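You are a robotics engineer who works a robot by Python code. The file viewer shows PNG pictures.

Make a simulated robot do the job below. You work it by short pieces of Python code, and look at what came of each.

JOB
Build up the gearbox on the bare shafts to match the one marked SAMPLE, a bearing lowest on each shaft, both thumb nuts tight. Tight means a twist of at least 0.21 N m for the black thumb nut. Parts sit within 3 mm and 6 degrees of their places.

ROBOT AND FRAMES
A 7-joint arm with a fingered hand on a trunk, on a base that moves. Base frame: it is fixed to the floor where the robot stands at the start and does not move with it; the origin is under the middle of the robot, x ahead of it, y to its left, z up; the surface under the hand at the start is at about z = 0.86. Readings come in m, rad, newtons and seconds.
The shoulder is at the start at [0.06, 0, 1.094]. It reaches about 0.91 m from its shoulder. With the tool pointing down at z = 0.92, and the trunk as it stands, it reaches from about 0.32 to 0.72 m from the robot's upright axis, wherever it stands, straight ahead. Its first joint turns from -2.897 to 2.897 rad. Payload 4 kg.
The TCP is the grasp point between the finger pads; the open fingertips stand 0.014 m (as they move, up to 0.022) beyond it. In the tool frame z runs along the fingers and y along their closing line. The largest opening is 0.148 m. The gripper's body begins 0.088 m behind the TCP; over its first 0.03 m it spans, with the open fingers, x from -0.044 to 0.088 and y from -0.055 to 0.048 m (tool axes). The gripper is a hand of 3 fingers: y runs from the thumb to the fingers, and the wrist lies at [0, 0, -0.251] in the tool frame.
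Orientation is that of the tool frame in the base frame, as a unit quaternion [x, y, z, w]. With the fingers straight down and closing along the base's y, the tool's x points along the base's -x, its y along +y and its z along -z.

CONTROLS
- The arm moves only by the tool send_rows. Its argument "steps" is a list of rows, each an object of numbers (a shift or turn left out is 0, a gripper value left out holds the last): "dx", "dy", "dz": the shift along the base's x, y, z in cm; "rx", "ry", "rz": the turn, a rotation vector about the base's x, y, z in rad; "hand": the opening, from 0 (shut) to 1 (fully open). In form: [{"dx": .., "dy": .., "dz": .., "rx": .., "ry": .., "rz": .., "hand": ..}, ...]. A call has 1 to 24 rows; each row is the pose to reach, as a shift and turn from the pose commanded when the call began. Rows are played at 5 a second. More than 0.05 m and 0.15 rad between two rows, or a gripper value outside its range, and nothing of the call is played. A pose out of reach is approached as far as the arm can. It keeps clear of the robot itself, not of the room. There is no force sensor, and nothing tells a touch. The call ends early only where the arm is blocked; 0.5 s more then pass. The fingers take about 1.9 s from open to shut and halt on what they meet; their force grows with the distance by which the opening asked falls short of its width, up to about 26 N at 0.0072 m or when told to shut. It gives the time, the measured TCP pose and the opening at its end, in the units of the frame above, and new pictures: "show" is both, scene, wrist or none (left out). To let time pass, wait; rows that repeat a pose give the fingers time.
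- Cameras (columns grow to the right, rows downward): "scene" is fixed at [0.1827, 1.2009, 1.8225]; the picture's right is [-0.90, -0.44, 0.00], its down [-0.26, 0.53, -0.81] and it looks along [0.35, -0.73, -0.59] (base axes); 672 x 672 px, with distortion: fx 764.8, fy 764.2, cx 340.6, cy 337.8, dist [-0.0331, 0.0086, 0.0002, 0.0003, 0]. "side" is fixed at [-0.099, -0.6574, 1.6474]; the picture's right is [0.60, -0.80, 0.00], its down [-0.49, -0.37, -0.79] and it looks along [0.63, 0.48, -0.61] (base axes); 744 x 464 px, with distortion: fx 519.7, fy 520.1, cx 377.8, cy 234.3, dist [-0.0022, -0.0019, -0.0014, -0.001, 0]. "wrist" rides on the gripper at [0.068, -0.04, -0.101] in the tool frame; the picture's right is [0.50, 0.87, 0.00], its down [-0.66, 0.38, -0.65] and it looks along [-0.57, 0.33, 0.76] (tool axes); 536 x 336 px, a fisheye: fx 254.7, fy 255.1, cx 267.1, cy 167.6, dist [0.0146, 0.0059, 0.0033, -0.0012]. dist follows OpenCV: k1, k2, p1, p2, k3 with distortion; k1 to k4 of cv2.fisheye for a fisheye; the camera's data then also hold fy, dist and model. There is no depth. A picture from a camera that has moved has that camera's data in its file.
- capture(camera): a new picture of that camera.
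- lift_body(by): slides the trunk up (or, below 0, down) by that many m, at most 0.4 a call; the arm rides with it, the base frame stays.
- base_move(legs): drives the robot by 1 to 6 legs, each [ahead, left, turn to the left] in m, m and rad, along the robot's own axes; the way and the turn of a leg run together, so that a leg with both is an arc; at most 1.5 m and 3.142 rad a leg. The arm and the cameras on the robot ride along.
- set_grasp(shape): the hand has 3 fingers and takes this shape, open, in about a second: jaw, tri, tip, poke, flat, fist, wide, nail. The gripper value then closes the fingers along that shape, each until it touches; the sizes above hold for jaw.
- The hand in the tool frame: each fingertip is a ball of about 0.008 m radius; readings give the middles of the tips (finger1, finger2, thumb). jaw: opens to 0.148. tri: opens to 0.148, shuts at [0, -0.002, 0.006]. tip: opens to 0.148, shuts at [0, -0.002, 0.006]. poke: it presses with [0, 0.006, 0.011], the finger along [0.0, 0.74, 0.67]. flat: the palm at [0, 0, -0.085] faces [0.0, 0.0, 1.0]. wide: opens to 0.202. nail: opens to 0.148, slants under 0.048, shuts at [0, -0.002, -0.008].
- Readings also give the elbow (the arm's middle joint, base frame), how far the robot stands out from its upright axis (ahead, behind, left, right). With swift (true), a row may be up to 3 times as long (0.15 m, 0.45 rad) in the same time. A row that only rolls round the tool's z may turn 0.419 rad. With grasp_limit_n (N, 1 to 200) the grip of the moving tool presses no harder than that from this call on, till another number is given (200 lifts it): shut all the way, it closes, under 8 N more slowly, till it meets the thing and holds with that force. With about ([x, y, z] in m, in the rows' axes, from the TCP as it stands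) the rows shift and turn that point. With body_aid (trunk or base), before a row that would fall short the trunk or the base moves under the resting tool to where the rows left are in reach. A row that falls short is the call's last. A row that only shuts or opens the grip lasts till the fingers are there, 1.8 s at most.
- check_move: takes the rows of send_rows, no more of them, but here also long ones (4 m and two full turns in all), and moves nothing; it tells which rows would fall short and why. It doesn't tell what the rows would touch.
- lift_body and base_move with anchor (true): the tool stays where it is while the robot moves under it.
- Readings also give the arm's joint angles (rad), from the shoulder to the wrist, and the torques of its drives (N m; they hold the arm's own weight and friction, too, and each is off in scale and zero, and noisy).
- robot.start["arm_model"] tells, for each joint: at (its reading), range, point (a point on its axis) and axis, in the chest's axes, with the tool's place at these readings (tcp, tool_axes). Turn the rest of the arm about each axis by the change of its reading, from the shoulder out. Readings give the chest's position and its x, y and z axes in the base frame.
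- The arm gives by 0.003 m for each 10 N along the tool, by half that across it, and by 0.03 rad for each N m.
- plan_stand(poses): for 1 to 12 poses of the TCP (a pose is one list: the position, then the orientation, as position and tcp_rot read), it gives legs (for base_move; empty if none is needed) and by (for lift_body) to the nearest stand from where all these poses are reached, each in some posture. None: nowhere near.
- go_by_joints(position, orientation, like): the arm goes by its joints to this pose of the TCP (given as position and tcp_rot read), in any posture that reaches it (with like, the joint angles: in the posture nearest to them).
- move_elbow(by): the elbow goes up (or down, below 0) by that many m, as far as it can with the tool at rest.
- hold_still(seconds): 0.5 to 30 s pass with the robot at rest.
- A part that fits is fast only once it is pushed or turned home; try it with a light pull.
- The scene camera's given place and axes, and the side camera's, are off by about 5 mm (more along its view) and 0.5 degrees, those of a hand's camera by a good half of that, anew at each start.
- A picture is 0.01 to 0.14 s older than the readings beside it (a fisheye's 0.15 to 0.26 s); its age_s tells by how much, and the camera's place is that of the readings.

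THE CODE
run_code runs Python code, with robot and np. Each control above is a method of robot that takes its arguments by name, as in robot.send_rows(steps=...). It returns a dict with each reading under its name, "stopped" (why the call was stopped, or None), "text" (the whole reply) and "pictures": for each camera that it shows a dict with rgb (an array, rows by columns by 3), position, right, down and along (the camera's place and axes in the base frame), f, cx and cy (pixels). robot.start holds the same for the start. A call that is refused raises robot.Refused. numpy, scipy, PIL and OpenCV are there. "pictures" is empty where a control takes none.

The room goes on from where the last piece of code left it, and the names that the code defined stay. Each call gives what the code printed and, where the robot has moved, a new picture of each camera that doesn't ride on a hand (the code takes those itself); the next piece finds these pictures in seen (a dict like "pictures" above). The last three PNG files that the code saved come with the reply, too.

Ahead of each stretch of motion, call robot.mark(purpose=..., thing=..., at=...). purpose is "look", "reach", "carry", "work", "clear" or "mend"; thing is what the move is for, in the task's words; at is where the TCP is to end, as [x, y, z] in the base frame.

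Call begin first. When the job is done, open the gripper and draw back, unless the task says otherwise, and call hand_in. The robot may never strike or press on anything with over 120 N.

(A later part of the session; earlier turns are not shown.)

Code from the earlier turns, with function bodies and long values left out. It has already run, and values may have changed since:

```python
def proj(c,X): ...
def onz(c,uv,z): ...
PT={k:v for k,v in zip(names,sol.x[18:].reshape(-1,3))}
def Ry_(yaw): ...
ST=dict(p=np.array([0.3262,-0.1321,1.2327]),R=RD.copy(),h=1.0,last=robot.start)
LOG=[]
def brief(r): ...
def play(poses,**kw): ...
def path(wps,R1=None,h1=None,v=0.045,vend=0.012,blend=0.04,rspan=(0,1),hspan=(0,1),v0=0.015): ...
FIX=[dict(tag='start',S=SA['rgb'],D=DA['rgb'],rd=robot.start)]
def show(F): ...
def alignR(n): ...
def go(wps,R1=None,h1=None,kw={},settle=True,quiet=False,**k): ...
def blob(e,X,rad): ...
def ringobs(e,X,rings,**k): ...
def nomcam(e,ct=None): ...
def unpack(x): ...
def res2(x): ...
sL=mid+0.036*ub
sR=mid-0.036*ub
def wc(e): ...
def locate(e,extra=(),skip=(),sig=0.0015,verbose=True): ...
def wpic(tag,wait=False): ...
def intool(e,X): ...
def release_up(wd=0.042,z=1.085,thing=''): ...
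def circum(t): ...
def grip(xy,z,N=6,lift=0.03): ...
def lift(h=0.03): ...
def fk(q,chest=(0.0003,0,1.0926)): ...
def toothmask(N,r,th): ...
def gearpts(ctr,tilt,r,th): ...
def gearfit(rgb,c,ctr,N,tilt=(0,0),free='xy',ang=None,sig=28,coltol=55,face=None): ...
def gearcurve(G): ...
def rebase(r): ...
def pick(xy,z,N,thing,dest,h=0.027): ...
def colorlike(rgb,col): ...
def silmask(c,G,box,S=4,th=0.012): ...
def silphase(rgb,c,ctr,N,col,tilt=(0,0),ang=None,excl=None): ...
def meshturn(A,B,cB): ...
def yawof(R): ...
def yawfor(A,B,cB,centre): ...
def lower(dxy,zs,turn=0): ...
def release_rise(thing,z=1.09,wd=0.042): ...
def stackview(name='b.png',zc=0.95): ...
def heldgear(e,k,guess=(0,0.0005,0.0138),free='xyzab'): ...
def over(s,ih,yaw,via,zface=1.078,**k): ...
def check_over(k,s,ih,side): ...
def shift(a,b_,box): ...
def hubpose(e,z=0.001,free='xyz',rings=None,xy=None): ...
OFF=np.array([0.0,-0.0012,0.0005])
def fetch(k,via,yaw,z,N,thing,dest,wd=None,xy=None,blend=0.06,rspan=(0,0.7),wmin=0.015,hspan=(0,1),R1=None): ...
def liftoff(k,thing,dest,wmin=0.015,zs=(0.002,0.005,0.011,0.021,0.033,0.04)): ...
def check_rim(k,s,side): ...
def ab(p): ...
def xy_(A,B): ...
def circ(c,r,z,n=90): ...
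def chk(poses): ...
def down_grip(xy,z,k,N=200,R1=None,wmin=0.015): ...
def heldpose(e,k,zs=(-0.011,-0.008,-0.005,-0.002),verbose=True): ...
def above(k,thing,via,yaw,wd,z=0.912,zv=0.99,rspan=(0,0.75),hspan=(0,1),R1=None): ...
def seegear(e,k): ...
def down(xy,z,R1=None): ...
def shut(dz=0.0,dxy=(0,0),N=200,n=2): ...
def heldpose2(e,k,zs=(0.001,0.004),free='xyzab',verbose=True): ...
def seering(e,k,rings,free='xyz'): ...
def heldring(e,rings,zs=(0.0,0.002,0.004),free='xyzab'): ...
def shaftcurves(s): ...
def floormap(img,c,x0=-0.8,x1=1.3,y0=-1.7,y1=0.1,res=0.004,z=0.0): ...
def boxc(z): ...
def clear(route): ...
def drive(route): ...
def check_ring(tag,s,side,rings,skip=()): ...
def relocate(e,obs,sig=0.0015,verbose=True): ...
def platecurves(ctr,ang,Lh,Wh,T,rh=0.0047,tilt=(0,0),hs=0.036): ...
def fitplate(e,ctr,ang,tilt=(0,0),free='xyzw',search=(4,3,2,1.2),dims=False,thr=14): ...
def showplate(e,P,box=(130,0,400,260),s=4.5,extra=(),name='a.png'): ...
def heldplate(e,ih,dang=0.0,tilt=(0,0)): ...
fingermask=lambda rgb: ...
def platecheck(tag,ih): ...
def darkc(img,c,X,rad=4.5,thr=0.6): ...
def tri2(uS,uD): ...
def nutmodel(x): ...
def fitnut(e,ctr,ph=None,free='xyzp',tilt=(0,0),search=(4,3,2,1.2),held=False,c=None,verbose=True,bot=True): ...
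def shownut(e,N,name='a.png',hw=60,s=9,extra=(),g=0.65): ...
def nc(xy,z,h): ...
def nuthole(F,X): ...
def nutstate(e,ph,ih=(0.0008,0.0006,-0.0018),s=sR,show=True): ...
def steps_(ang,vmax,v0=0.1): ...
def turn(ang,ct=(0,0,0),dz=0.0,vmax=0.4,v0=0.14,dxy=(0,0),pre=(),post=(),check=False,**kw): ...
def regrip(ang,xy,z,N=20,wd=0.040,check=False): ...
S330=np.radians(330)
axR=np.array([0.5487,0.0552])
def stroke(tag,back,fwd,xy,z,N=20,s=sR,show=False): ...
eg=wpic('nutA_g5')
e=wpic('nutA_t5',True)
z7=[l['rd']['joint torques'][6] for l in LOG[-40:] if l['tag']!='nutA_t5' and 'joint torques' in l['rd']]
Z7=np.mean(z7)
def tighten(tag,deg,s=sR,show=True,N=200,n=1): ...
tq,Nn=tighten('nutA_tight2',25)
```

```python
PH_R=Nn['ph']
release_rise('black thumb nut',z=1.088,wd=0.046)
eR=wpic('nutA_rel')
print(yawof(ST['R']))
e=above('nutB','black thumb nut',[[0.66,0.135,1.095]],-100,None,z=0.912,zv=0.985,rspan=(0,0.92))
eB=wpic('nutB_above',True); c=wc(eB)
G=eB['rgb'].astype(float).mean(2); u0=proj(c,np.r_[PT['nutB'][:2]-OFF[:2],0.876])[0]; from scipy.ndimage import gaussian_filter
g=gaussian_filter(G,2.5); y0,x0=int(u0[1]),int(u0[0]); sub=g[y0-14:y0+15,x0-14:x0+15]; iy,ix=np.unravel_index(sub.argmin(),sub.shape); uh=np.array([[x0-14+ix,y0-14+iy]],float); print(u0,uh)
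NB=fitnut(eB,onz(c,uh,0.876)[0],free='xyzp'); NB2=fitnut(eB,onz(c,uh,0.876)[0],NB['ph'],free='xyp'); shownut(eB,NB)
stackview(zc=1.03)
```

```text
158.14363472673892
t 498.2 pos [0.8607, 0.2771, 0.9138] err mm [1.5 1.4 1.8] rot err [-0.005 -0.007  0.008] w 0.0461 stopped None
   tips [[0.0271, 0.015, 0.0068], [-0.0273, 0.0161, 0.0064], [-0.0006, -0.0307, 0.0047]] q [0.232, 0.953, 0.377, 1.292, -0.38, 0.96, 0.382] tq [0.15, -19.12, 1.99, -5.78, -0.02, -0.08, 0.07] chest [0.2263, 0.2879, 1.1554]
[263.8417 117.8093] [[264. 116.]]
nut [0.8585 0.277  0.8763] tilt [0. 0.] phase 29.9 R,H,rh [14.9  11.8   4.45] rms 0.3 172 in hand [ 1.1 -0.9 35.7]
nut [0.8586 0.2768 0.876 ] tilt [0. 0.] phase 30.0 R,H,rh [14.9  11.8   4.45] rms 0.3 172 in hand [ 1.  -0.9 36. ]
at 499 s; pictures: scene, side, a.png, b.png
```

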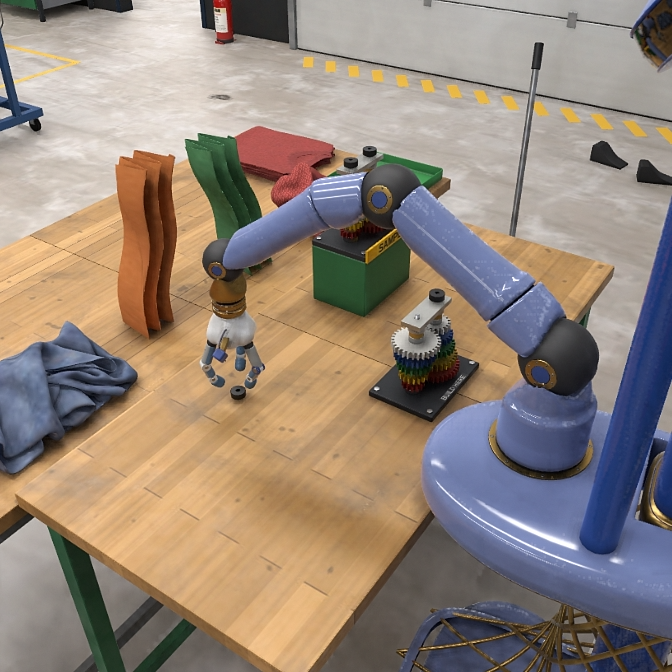

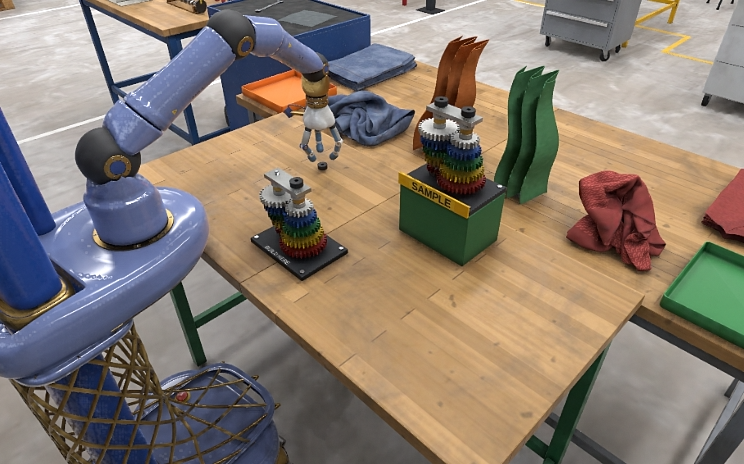

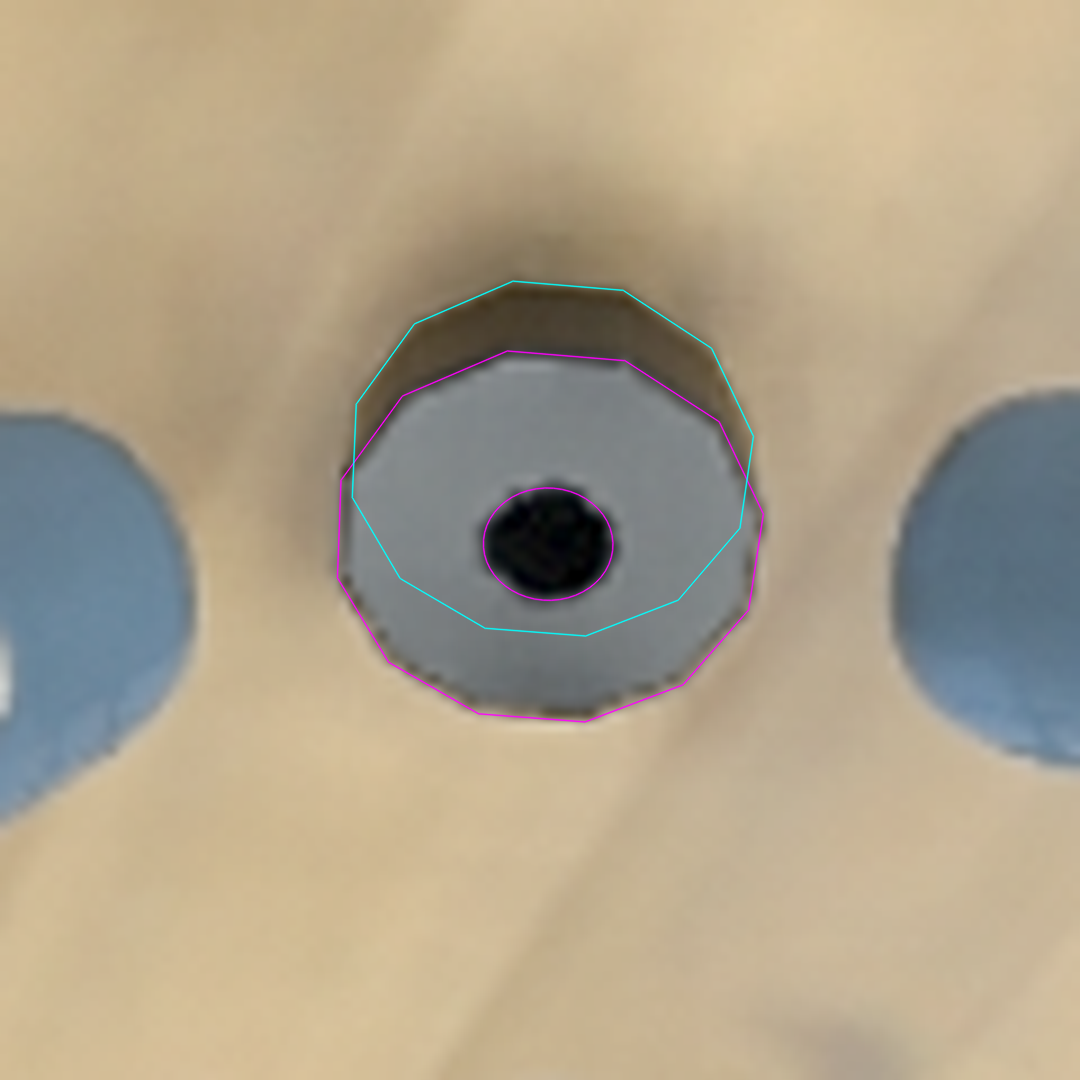

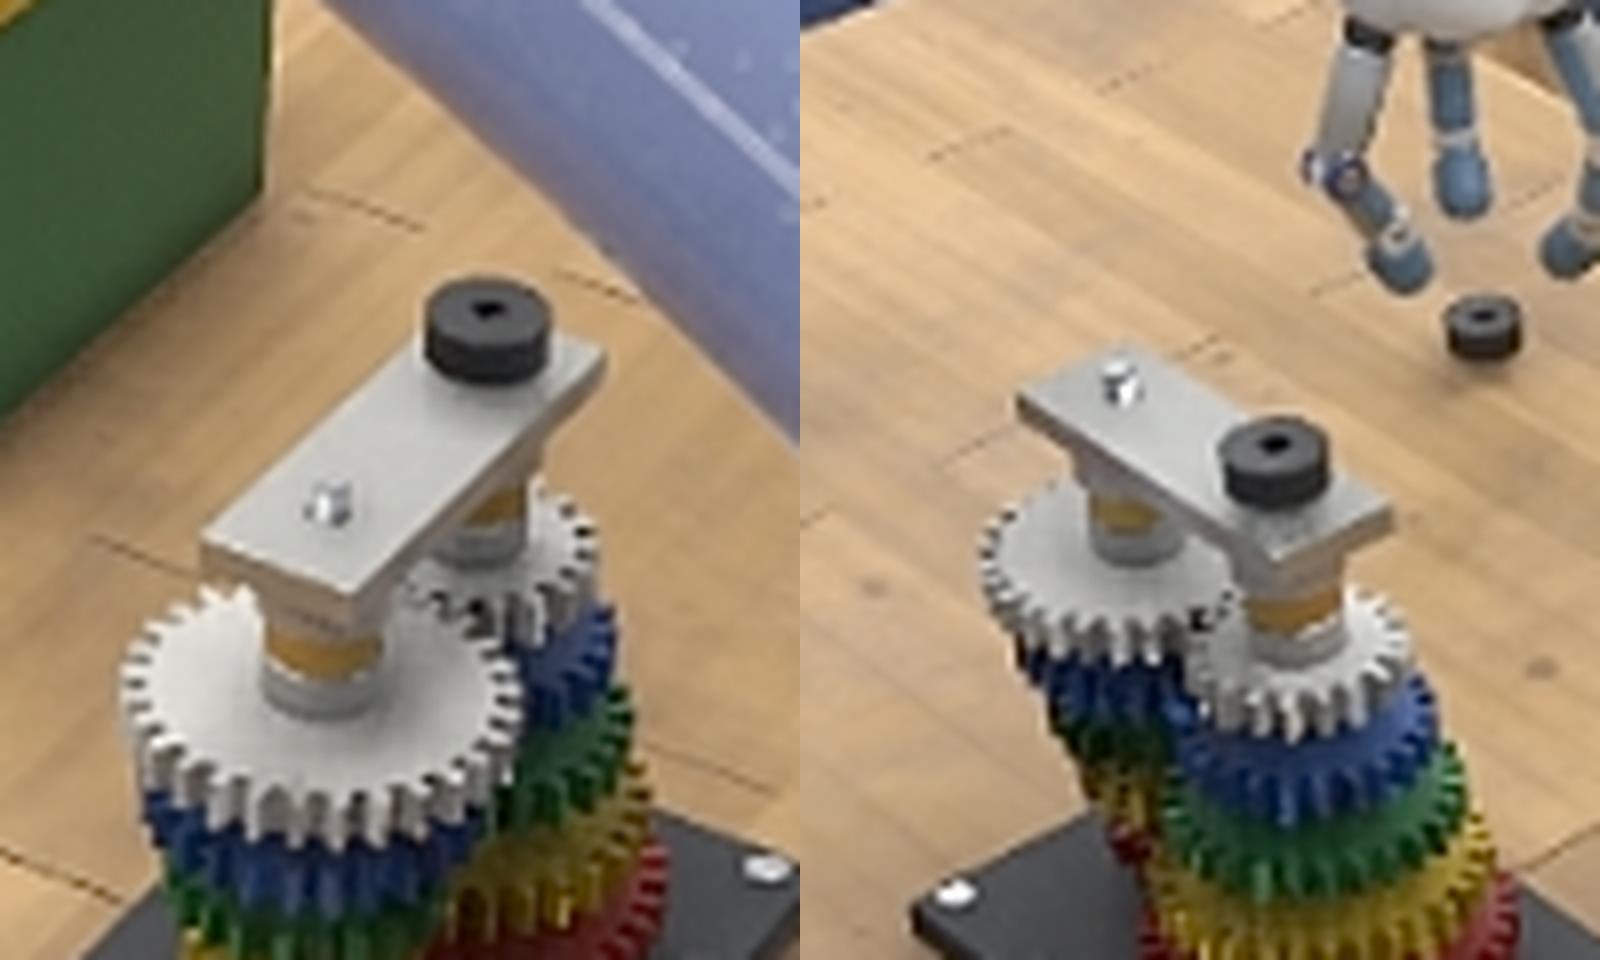

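```python
R1=Ry_(-75); xy=[0.8586,0.2768]
ps=path([[xy[0],xy[1],0.897],[xy[0],xy[1],0.8756]],R1,None,blend=0.01,v0=0.010,vend=0.006,rspan=(0,0.7))
r=play(ps+[(ps[-1][0],ps[-1][1],None)]); brief(r)
r=shut(N=20,n=3); print(circum(r['fingertips']))
e=liftoff('nutB','black thumb nut',[sL[0],sL[1],1.063],wmin=0.018,zs=(0.002,0.006,0.012,0.021,0.03))
N2=fitnut(e,e['cp']+e['cR']@np.array([0,0,-0.001]),np.radians(yawof(e['cR'])+15),held=True,search=(4,3,2,1.2))
if N2['ih'][2]>0.003 or N2['rms']>0.5: shownut(e,N2,hw=70,s=8); raise RuntimeError('check grip')
ihN=N2['ih']; R1=Ry_(44)
tgt=np.r_[sL,1.0775]-R1@ihN
go([[0.83,0.26,0.94],[0.655,0.17,1.092],[tgt[0]+0.008,tgt[1]+0.003,1.088],tgt],R1,v=0.02,v0=0.008,vend=0.006,blend=0.05,settle=False,rspan=(0.02,0.92))
e=wpic('nutB_over',True); eo=e; brief(ST['last'])
No,Q=nutstate(e,np.radians(44+15),ih=ihN,s=sL)
stackview(zc=1.03); T,uS,uD=nuthole(FIX[-1],np.r_[sL,1.079]); print(T,(T[0][:2]-sL)*1000)
```

```text
t 500.0 pos [0.8595, 0.2781, 0.8773] err mm [0.9 1.3 1.7] rot err [-0.001 -0.004  0.009] w 0.0461 stopped None
   tips [[0.0271, 0.015, 0.0068], [-0.0273, 0.0161, 0.0064], [-0.0006, -0.0307, 0.0047]] q [0.267, 1.035, 0.44, 1.292, -0.483, 0.913, 0.005] tq [-0.45, -18.99, 2.63, -5.83, -0.05, -0.08, 0.07] chest [0.2264, 0.2879, 1.1553]
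t 501.7 pos [0.8596, 0.2779, 0.8775] err mm [1.  1.1 1.9] rot err [-0.001 -0.004  0.009] w 0.0248 stopped None
   tips [[0.0173, 0.0106, 0.0058], [-0.0165, 0.0101, 0.005], [0.0004, -0.0192, 0.0052]] q [0.267, 1.033, 0.44, 1.293, -0.483, 0.913, 0.007] tq [-0.2, -19.02, 2.68, -5.76, -0.02, 0.0, 0.05] chest [0.2264, 0.2879, 1.1553]
(array([0.0005, 0.0004]), np.float64(0.01960926549448074))
t 503.1 pos [0.8588, 0.278, 0.908] err mm [0.2 1.2 2.4] rot err [-0.    -0.007  0.008] w 0.0248 stopped None
   tips [[0.0173, 0.0106, 0.0058], [-0.0165, 0.0101, 0.005], [0.0004, -0.0192, 0.0052]] q [0.274, 0.981, 0.454, 1.297, -0.463, 0.962, -0.007] tq [-0.05, -18.94, 2.69, -6.17, 0.0, 0.06, 0.02] chest [0.2265, 0.2879, 1.1553]
circum (array([0.0005, 0.0004]), np.float64(0.01960926549448074))
nut [0.8583 0.2775 0.9082] tilt [0. 0.] phase 1.1 R,H,rh [14.9  11.8   4.45] rms 0.38 122 in hand [ 0.8 -0.1 -2.6]
t 508.0 pos [0.5593, 0.1285, 1.0768] err mm [0.1 1.1 1.9] rot err [ 0.007 -0.001  0.005] w 0.0241 stopped None
   tips [[0.0174, 0.0097, 0.0045], [-0.0172, 0.0106, 0.0064], [0.0004, -0.0192, 0.0052]] q [2.051, 0.286, 1.677, 2.218, -0.337, 0.983, -2.525] tq [-0.39, -3.49, 2.28, -6.1, -0.08, -0.03, 0.08] chest [0.2263, 0.2877, 1.1551]
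t 508.5 pos [0.5596, 0.1287, 1.077] err mm [0.4 1.3 2.1] rot err [0.006 0.    0.005] w 0.0241 stopped None
   tips [[0.0174, 0.0097, 0.0045], [-0.0172, 0.0106, 0.0064], [0.0004, -0.0192, 0.0052]] q [2.049, 0.286, 1.677, 2.218, -0.337, 0.983, -2.524] tq [-0.38, -3.08, 2.07, -6.37, -0.06, -0.03, 0.04] chest [0.2263, 0.2878, 1.1551]
nut [0.5591 0.1272 1.0773] tilt [0. 0.] phase 0.7 R,H,rh [14.9  11.8   4.45] rms 0.4 109 in hand [ 0.2 -0.1 -2.4]
plate [0.5547 0.0909 1.0409] ang 81.12 tilt [0. 0.] dims [59.8  19.8   4.78] med 0.28 76 in hand [ 28.6 -23.   34. ]
plate [0.5546 0.0908 1.0414] ang 81.11 tilt [0. 0.] dims [59.8  19.8   4.78] med 0.22 71 in hand [ 28.7 -23.1  33.5]
nut top - bridge hole (mm) [-1.1  0.8 36. ]
(array([0.5588, 0.1272, 1.0778]), np.float64(0.036620012249197136), np.float64(0.029491101323064053)) [0.1054 0.4302]
at 509 s; pictures: scene, side, a.png, b.png
```

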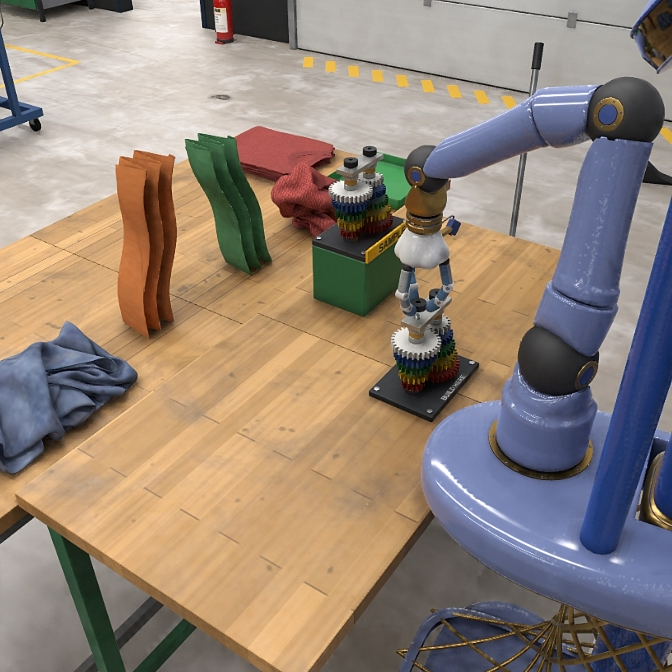

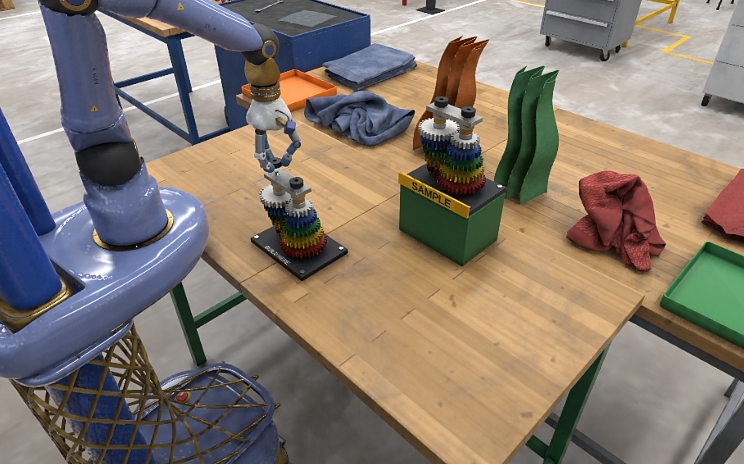

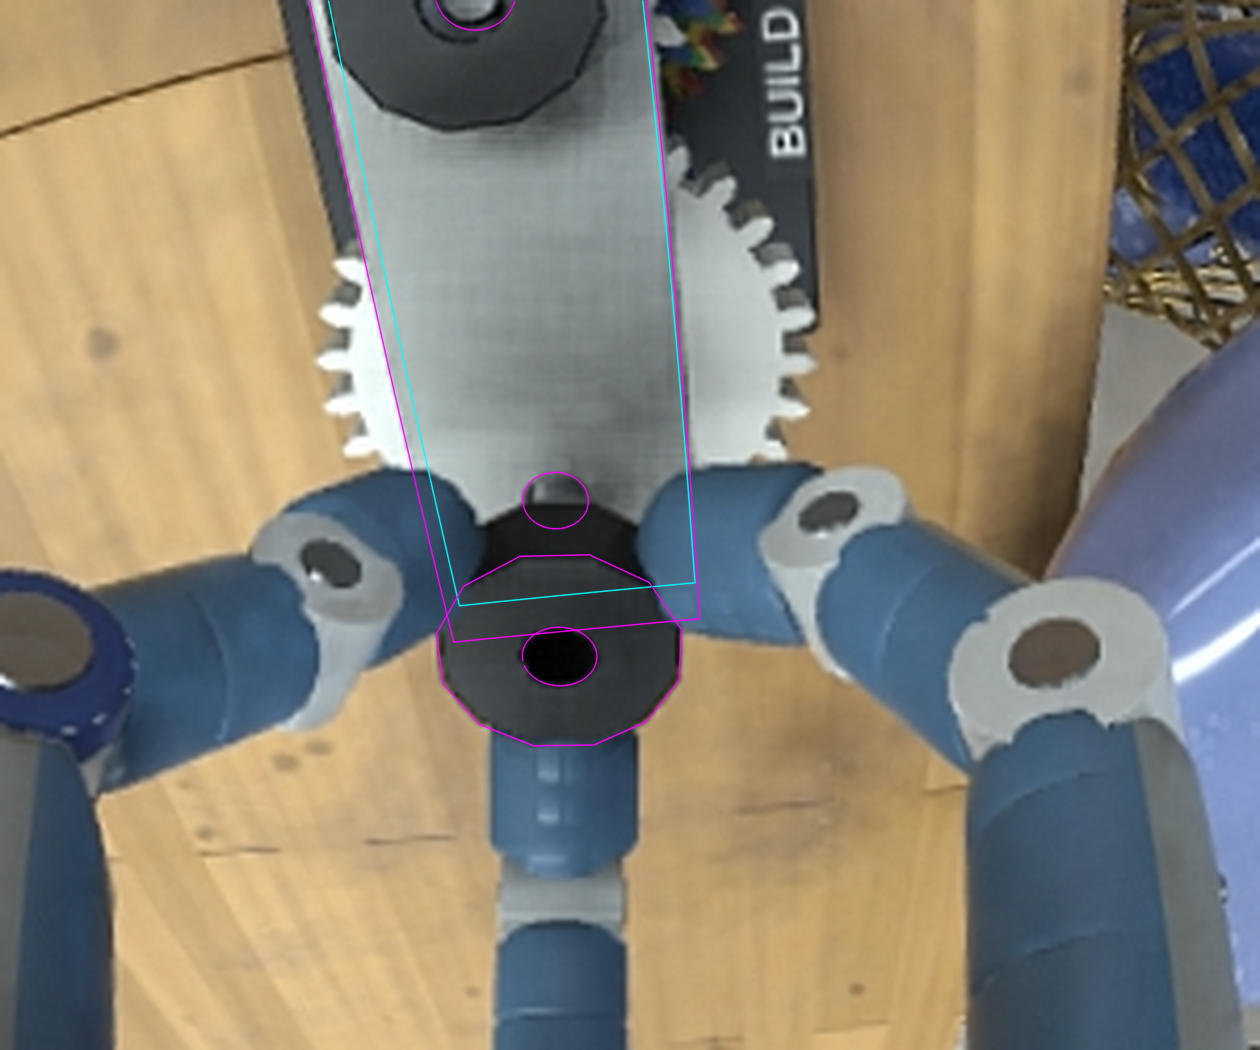

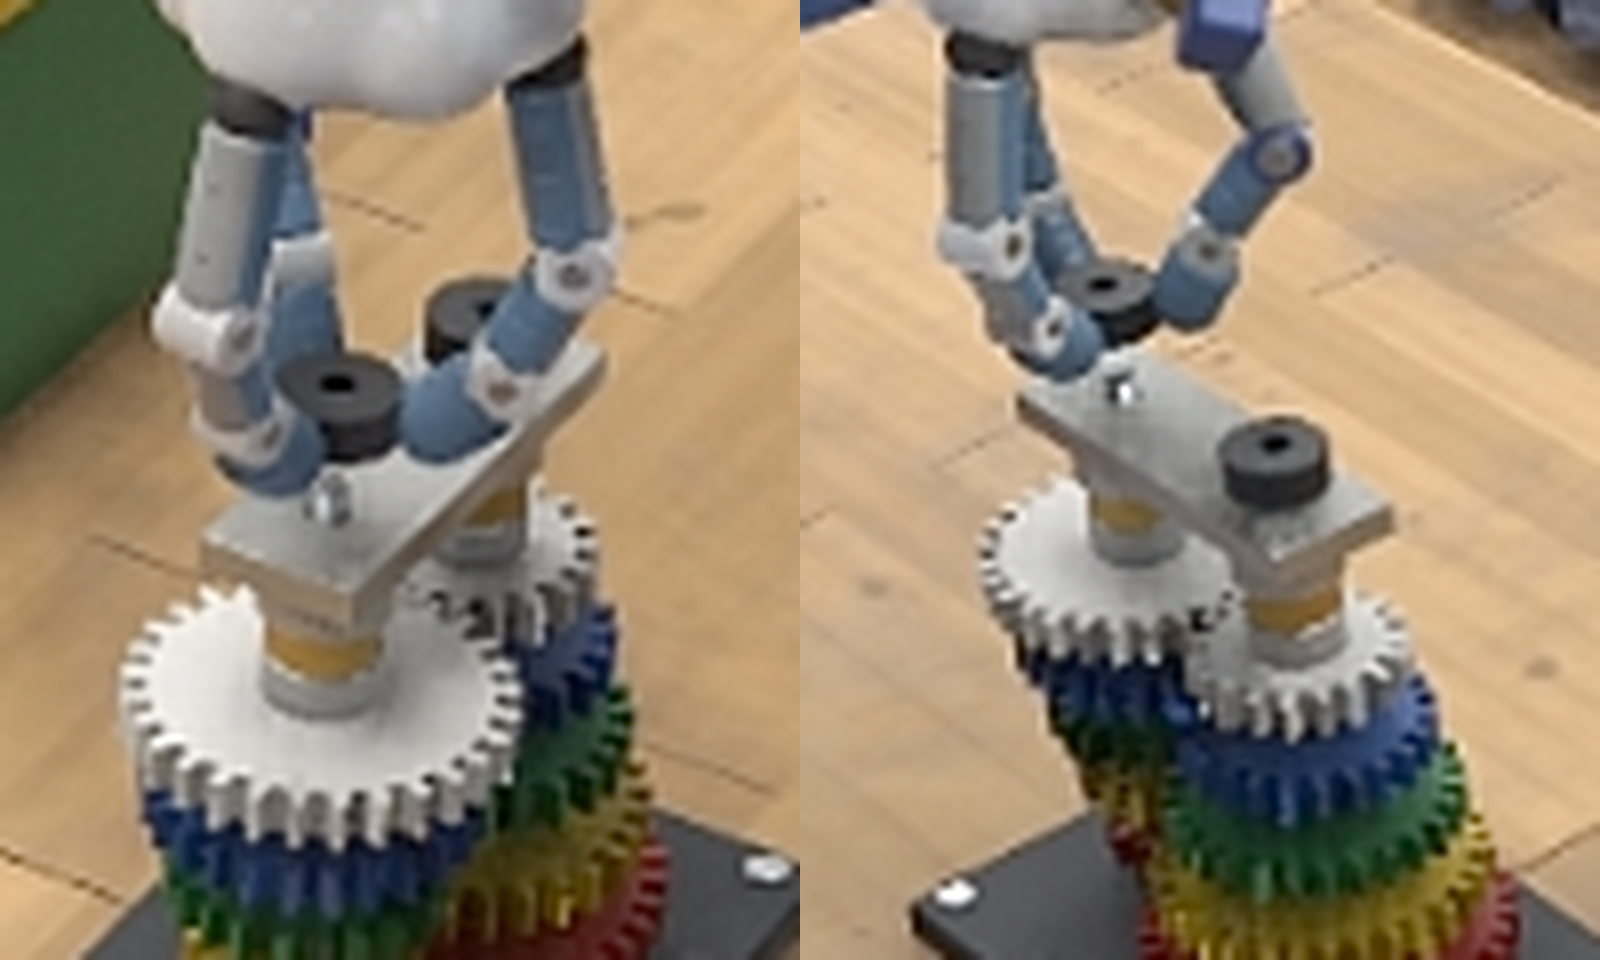

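```python
r=lower([0.0,-0.0005],(1.0715,1.068,1.065,1.0628,1.061,1.0597,1.0588))
e=wpic('nutB_on',True); brief(ST['last']); print(ST['last']['elbow'])
Nn,Q=nutstate(e,No['ph'],ih=No['ih'],s=sL)
stackview(zc=1.03); T,_,_=nuthole(FIX[-1],np.r_[sL,1.0637]); print(T,(T[0][:2]-sL)*1000)
turn(-5.4,(0.0003,0.0,0),-0.001,vmax=0.28,v0=0.09,check=True)
print(ST['last']['text'])
```

```text
t 510.2 pos [0.5591, 0.1271, 1.0613] err mm [-0.1  0.2  2.5] rot err [ 0.007 -0.001  0.005] w 0.0245 stopped None
   tips [[0.0174, 0.0097, 0.0045], [-0.0172, 0.0106, 0.0064], [0.0004, -0.0192, 0.0052]] q [1.962, 0.29, 1.58, 2.239, -0.354, 0.937, -2.512] tq [-0.03, -3.2, 2.01, -5.31, -0.02, -0.01, 0.04] chest [0.226, 0.2879, 1.1551]
t 510.7 pos [0.5592, 0.1271, 1.0613] err mm [-0.   0.2  2.5] rot err [ 0.007 -0.001  0.005] w 0.0245 stopped None
   tips [[0.0174, 0.0097, 0.0045], [-0.0172, 0.0106, 0.0064], [0.0004, -0.0192, 0.0052]] q [1.962, 0.29, 1.581, 2.239, -0.354, 0.937, -2.512] tq [-0.28, -3.86, 1.86, -5.2, -0.07, -0.22, 0.01] chest [0.2261, 0.2879, 1.1551]
[0.2827, 0.1846, 1.4768]
nut [0.5591 0.1269 1.0613] tilt [0. 0.] phase 28.9 R,H,rh [14.9  11.8   4.45] rms 0.35 97 in hand [ 0.1  0.1 -2.5]
plate [0.5542 0.0905 1.0409] ang 80.41 tilt [0. 0.] dims [59.8  19.8   4.78] med 0.45 67 in hand [ 28.8 -22.7  17.9]
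plate [0.5543 0.0911 1.0399] ang 80.91 tilt [0. 0.] dims [59.8  19.8   4.78] med 0.3 59 in hand [ 28.4 -22.3  18.9]
nut top - bridge hole (mm) [-0.9  0.3 21.4]
(array([0.5587, 0.1264, 1.0639]), np.float64(0.13947464792913739), np.float64(0.11222754297875952)) [ 0.0154 -0.353 ]
22 every row is in reach
fingertips at the last pose, as now bent (base frame): [[0.551, 0.11, 1.054], [0.548, 0.144, 1.054], [0.578, 0.13, 1.054]]
t: 510.7
position: [0.5592, 0.1271, 1.0613]
tcp_rot: [-0.377, 0.926, 0.003, 0.002]
gripper_width: 0.0245
shape: jaw
fingertips: [[0.0174, 0.0097, 0.0045], [-0.0172, 0.0106, 0.0064], [0.0004, -0.0192, 0.0052]]
joint angles: [1.962, 0.29, 1.581, 2.239, -0.354, 0.937, -2.512]
joint torques: [-0.28, -3.86, 1.86, -5.2, -0.07, -0.22, 0.01]
elbow: [0.2827, 0.1846, 1.4768]
trunk travel left (down, up): [-0.589, 0.001]
robot x, y, heading: [0.2223, 0.2868, -0.007]
stands out: [0.384, 0.329, 0.322, 0.303]
chest position: [0.2261, 0.2879, 1.1551]
chest axes: [[1.0, -0.0029, 0.0002], [0.0029, 1.0, -0.0001], [-0.0002, 0.0001, 1.0]]
at 511 s; pictures: scene, side, a.png, b.png
```

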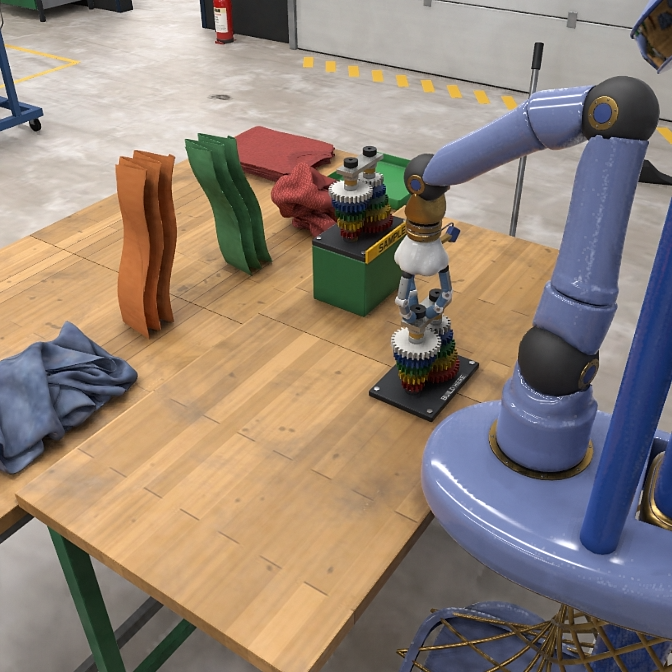

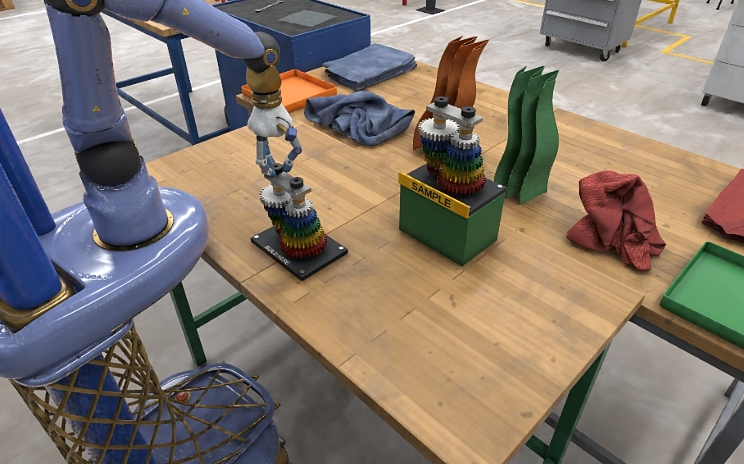

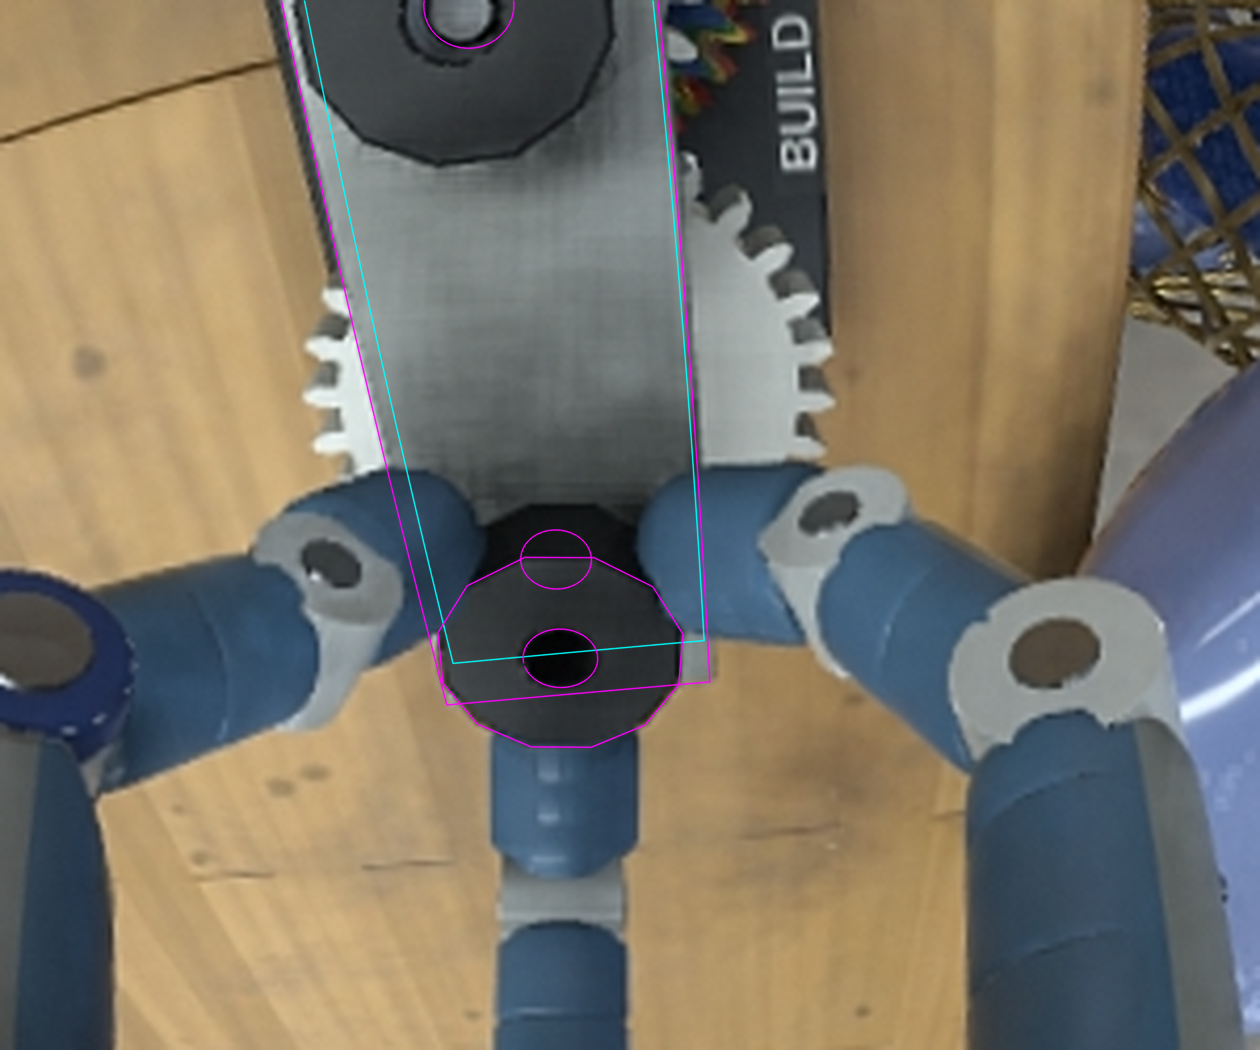

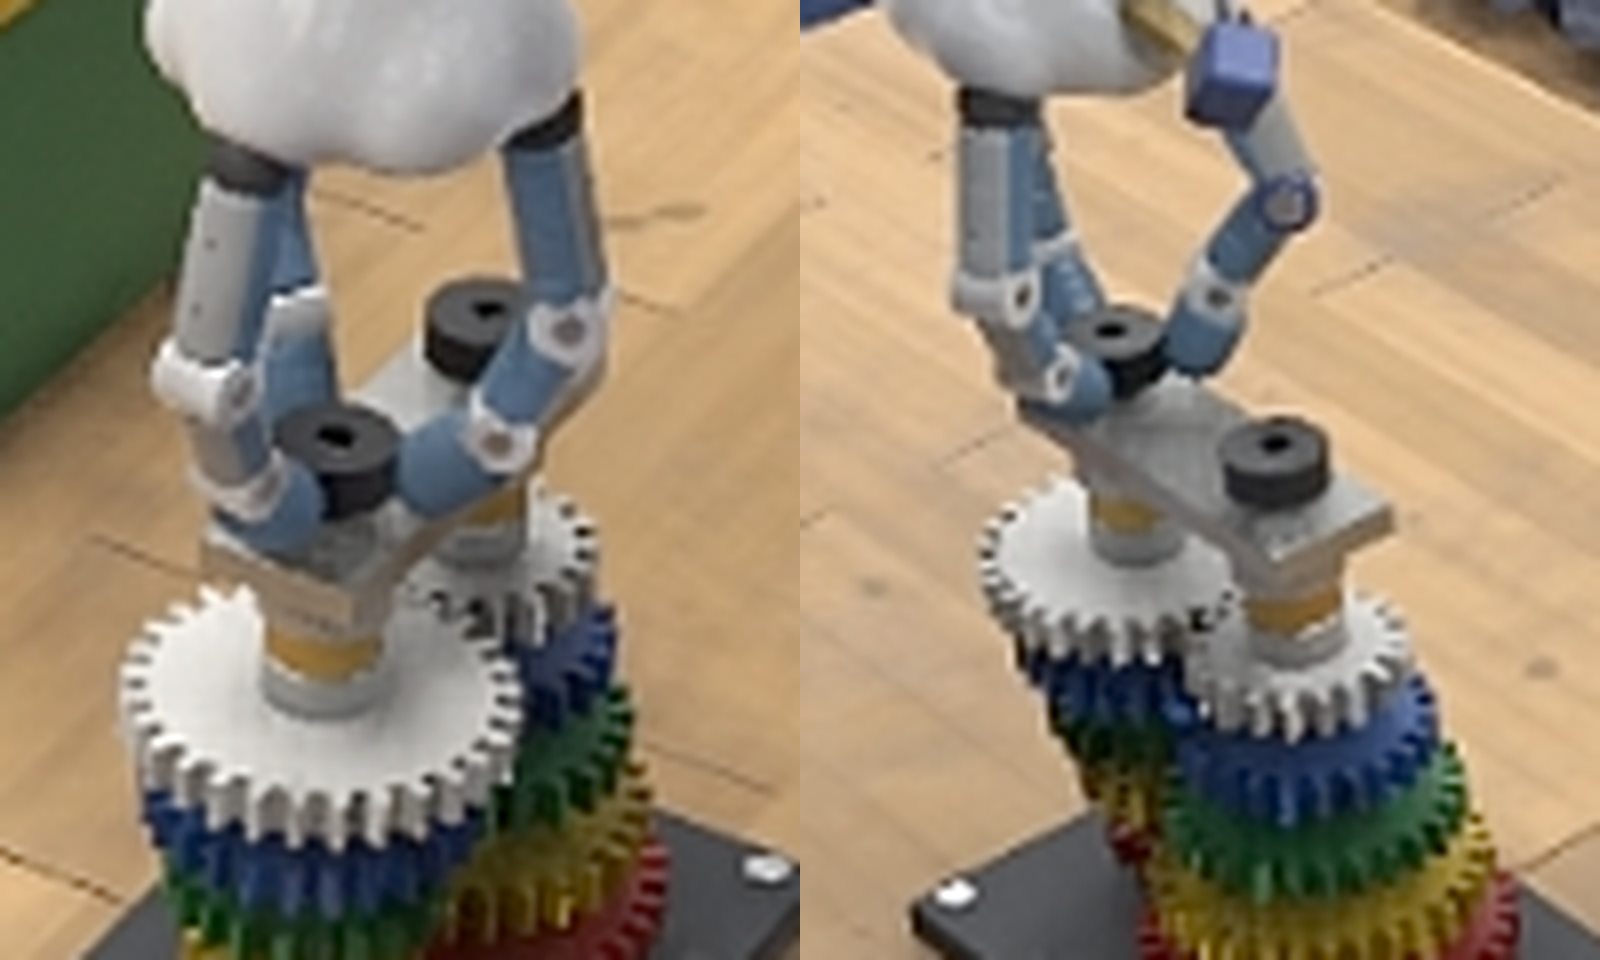

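```python
robot.mark(purpose='work',thing='black thumb nut',at=[float(sL[0]),float(sL[1]),1.057])
r=turn(-5.4,(0.0002,0.0,0),-0.001,vmax=0.28,v0=0.09); TOT=np.degrees(5.4)
e=wpic('nutB_t1',True); brief(ST['last']); print(ST['last']['elbow'])
Nn,Q=nutstate(e,np.radians(yawof(ST['R'])+15),ih=(0,0,-0.002),s=sL)
stackview(zc=1.03)
axL=np.array([0.5590,0.1267]); regrip(S330,axL,1.0605,wd=0.038,check=True)
```

```text
t 515.5 pos [0.5602, 0.1278, 1.0608] err mm [1.1 0.9 3. ] rot err [0.007 0.002 0.014] w 0.0246 stopped None
   tips [[0.0174, 0.0097, 0.0045], [-0.0173, 0.0093, 0.0051], [0.0004, -0.0192, 0.0052]] q [1.335, 0.037, 0.82, 2.239, -0.03, 0.883, 2.548] tq [-1.09, -5.06, 0.4, -5.48, 0.25, -0.52, 0.05] chest [0.2258, 0.2878, 1.1555]
t 516.0 pos [0.5602, 0.1278, 1.0609] err mm [1.1 0.9 3.1] rot err [0.007 0.005 0.014] w 0.0246 stopped None
   tips [[0.0174, 0.0097, 0.0045], [-0.0173, 0.0093, 0.0051], [0.0004, -0.0192, 0.0052]] q [1.333, 0.037, 0.82, 2.239, -0.03, 0.883, 2.548] tq [-0.74, -4.55, 0.64, -5.58, 0.27, -0.44, 0.05] chest [0.2259, 0.2878, 1.1555]
[0.3231, 0.2562, 1.4906]
nut [0.5589 0.1269 1.0603] tilt [0. 0.] phase 20.9 R,H,rh [14.9  11.8   4.45] rms 0.39 102 in hand [ 0.   0.1 -2.5]
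plate [0.554  0.0909 1.0409] ang 80.43 tilt [0. 0.] dims [59.8  19.8   4.78] med 0.2 70 in hand [35.5  7.9 16.9]
plate [0.5539 0.0908 1.0405] ang 80.4 tilt [0. 0.] dims [59.8  19.8   4.78] med 0.11 63 in hand [35.6  8.1 17.3]
nut top - bridge hole (mm) [-1.   0.6 19.8]
20 every row is in reach
fingertips at the last pose, as now bent (base frame): [[0.543, 0.117, 1.057], [0.557, 0.148, 1.057], [0.576, 0.12, 1.057]]
at 516 s; pictures: scene, side, a.png, b.png
```

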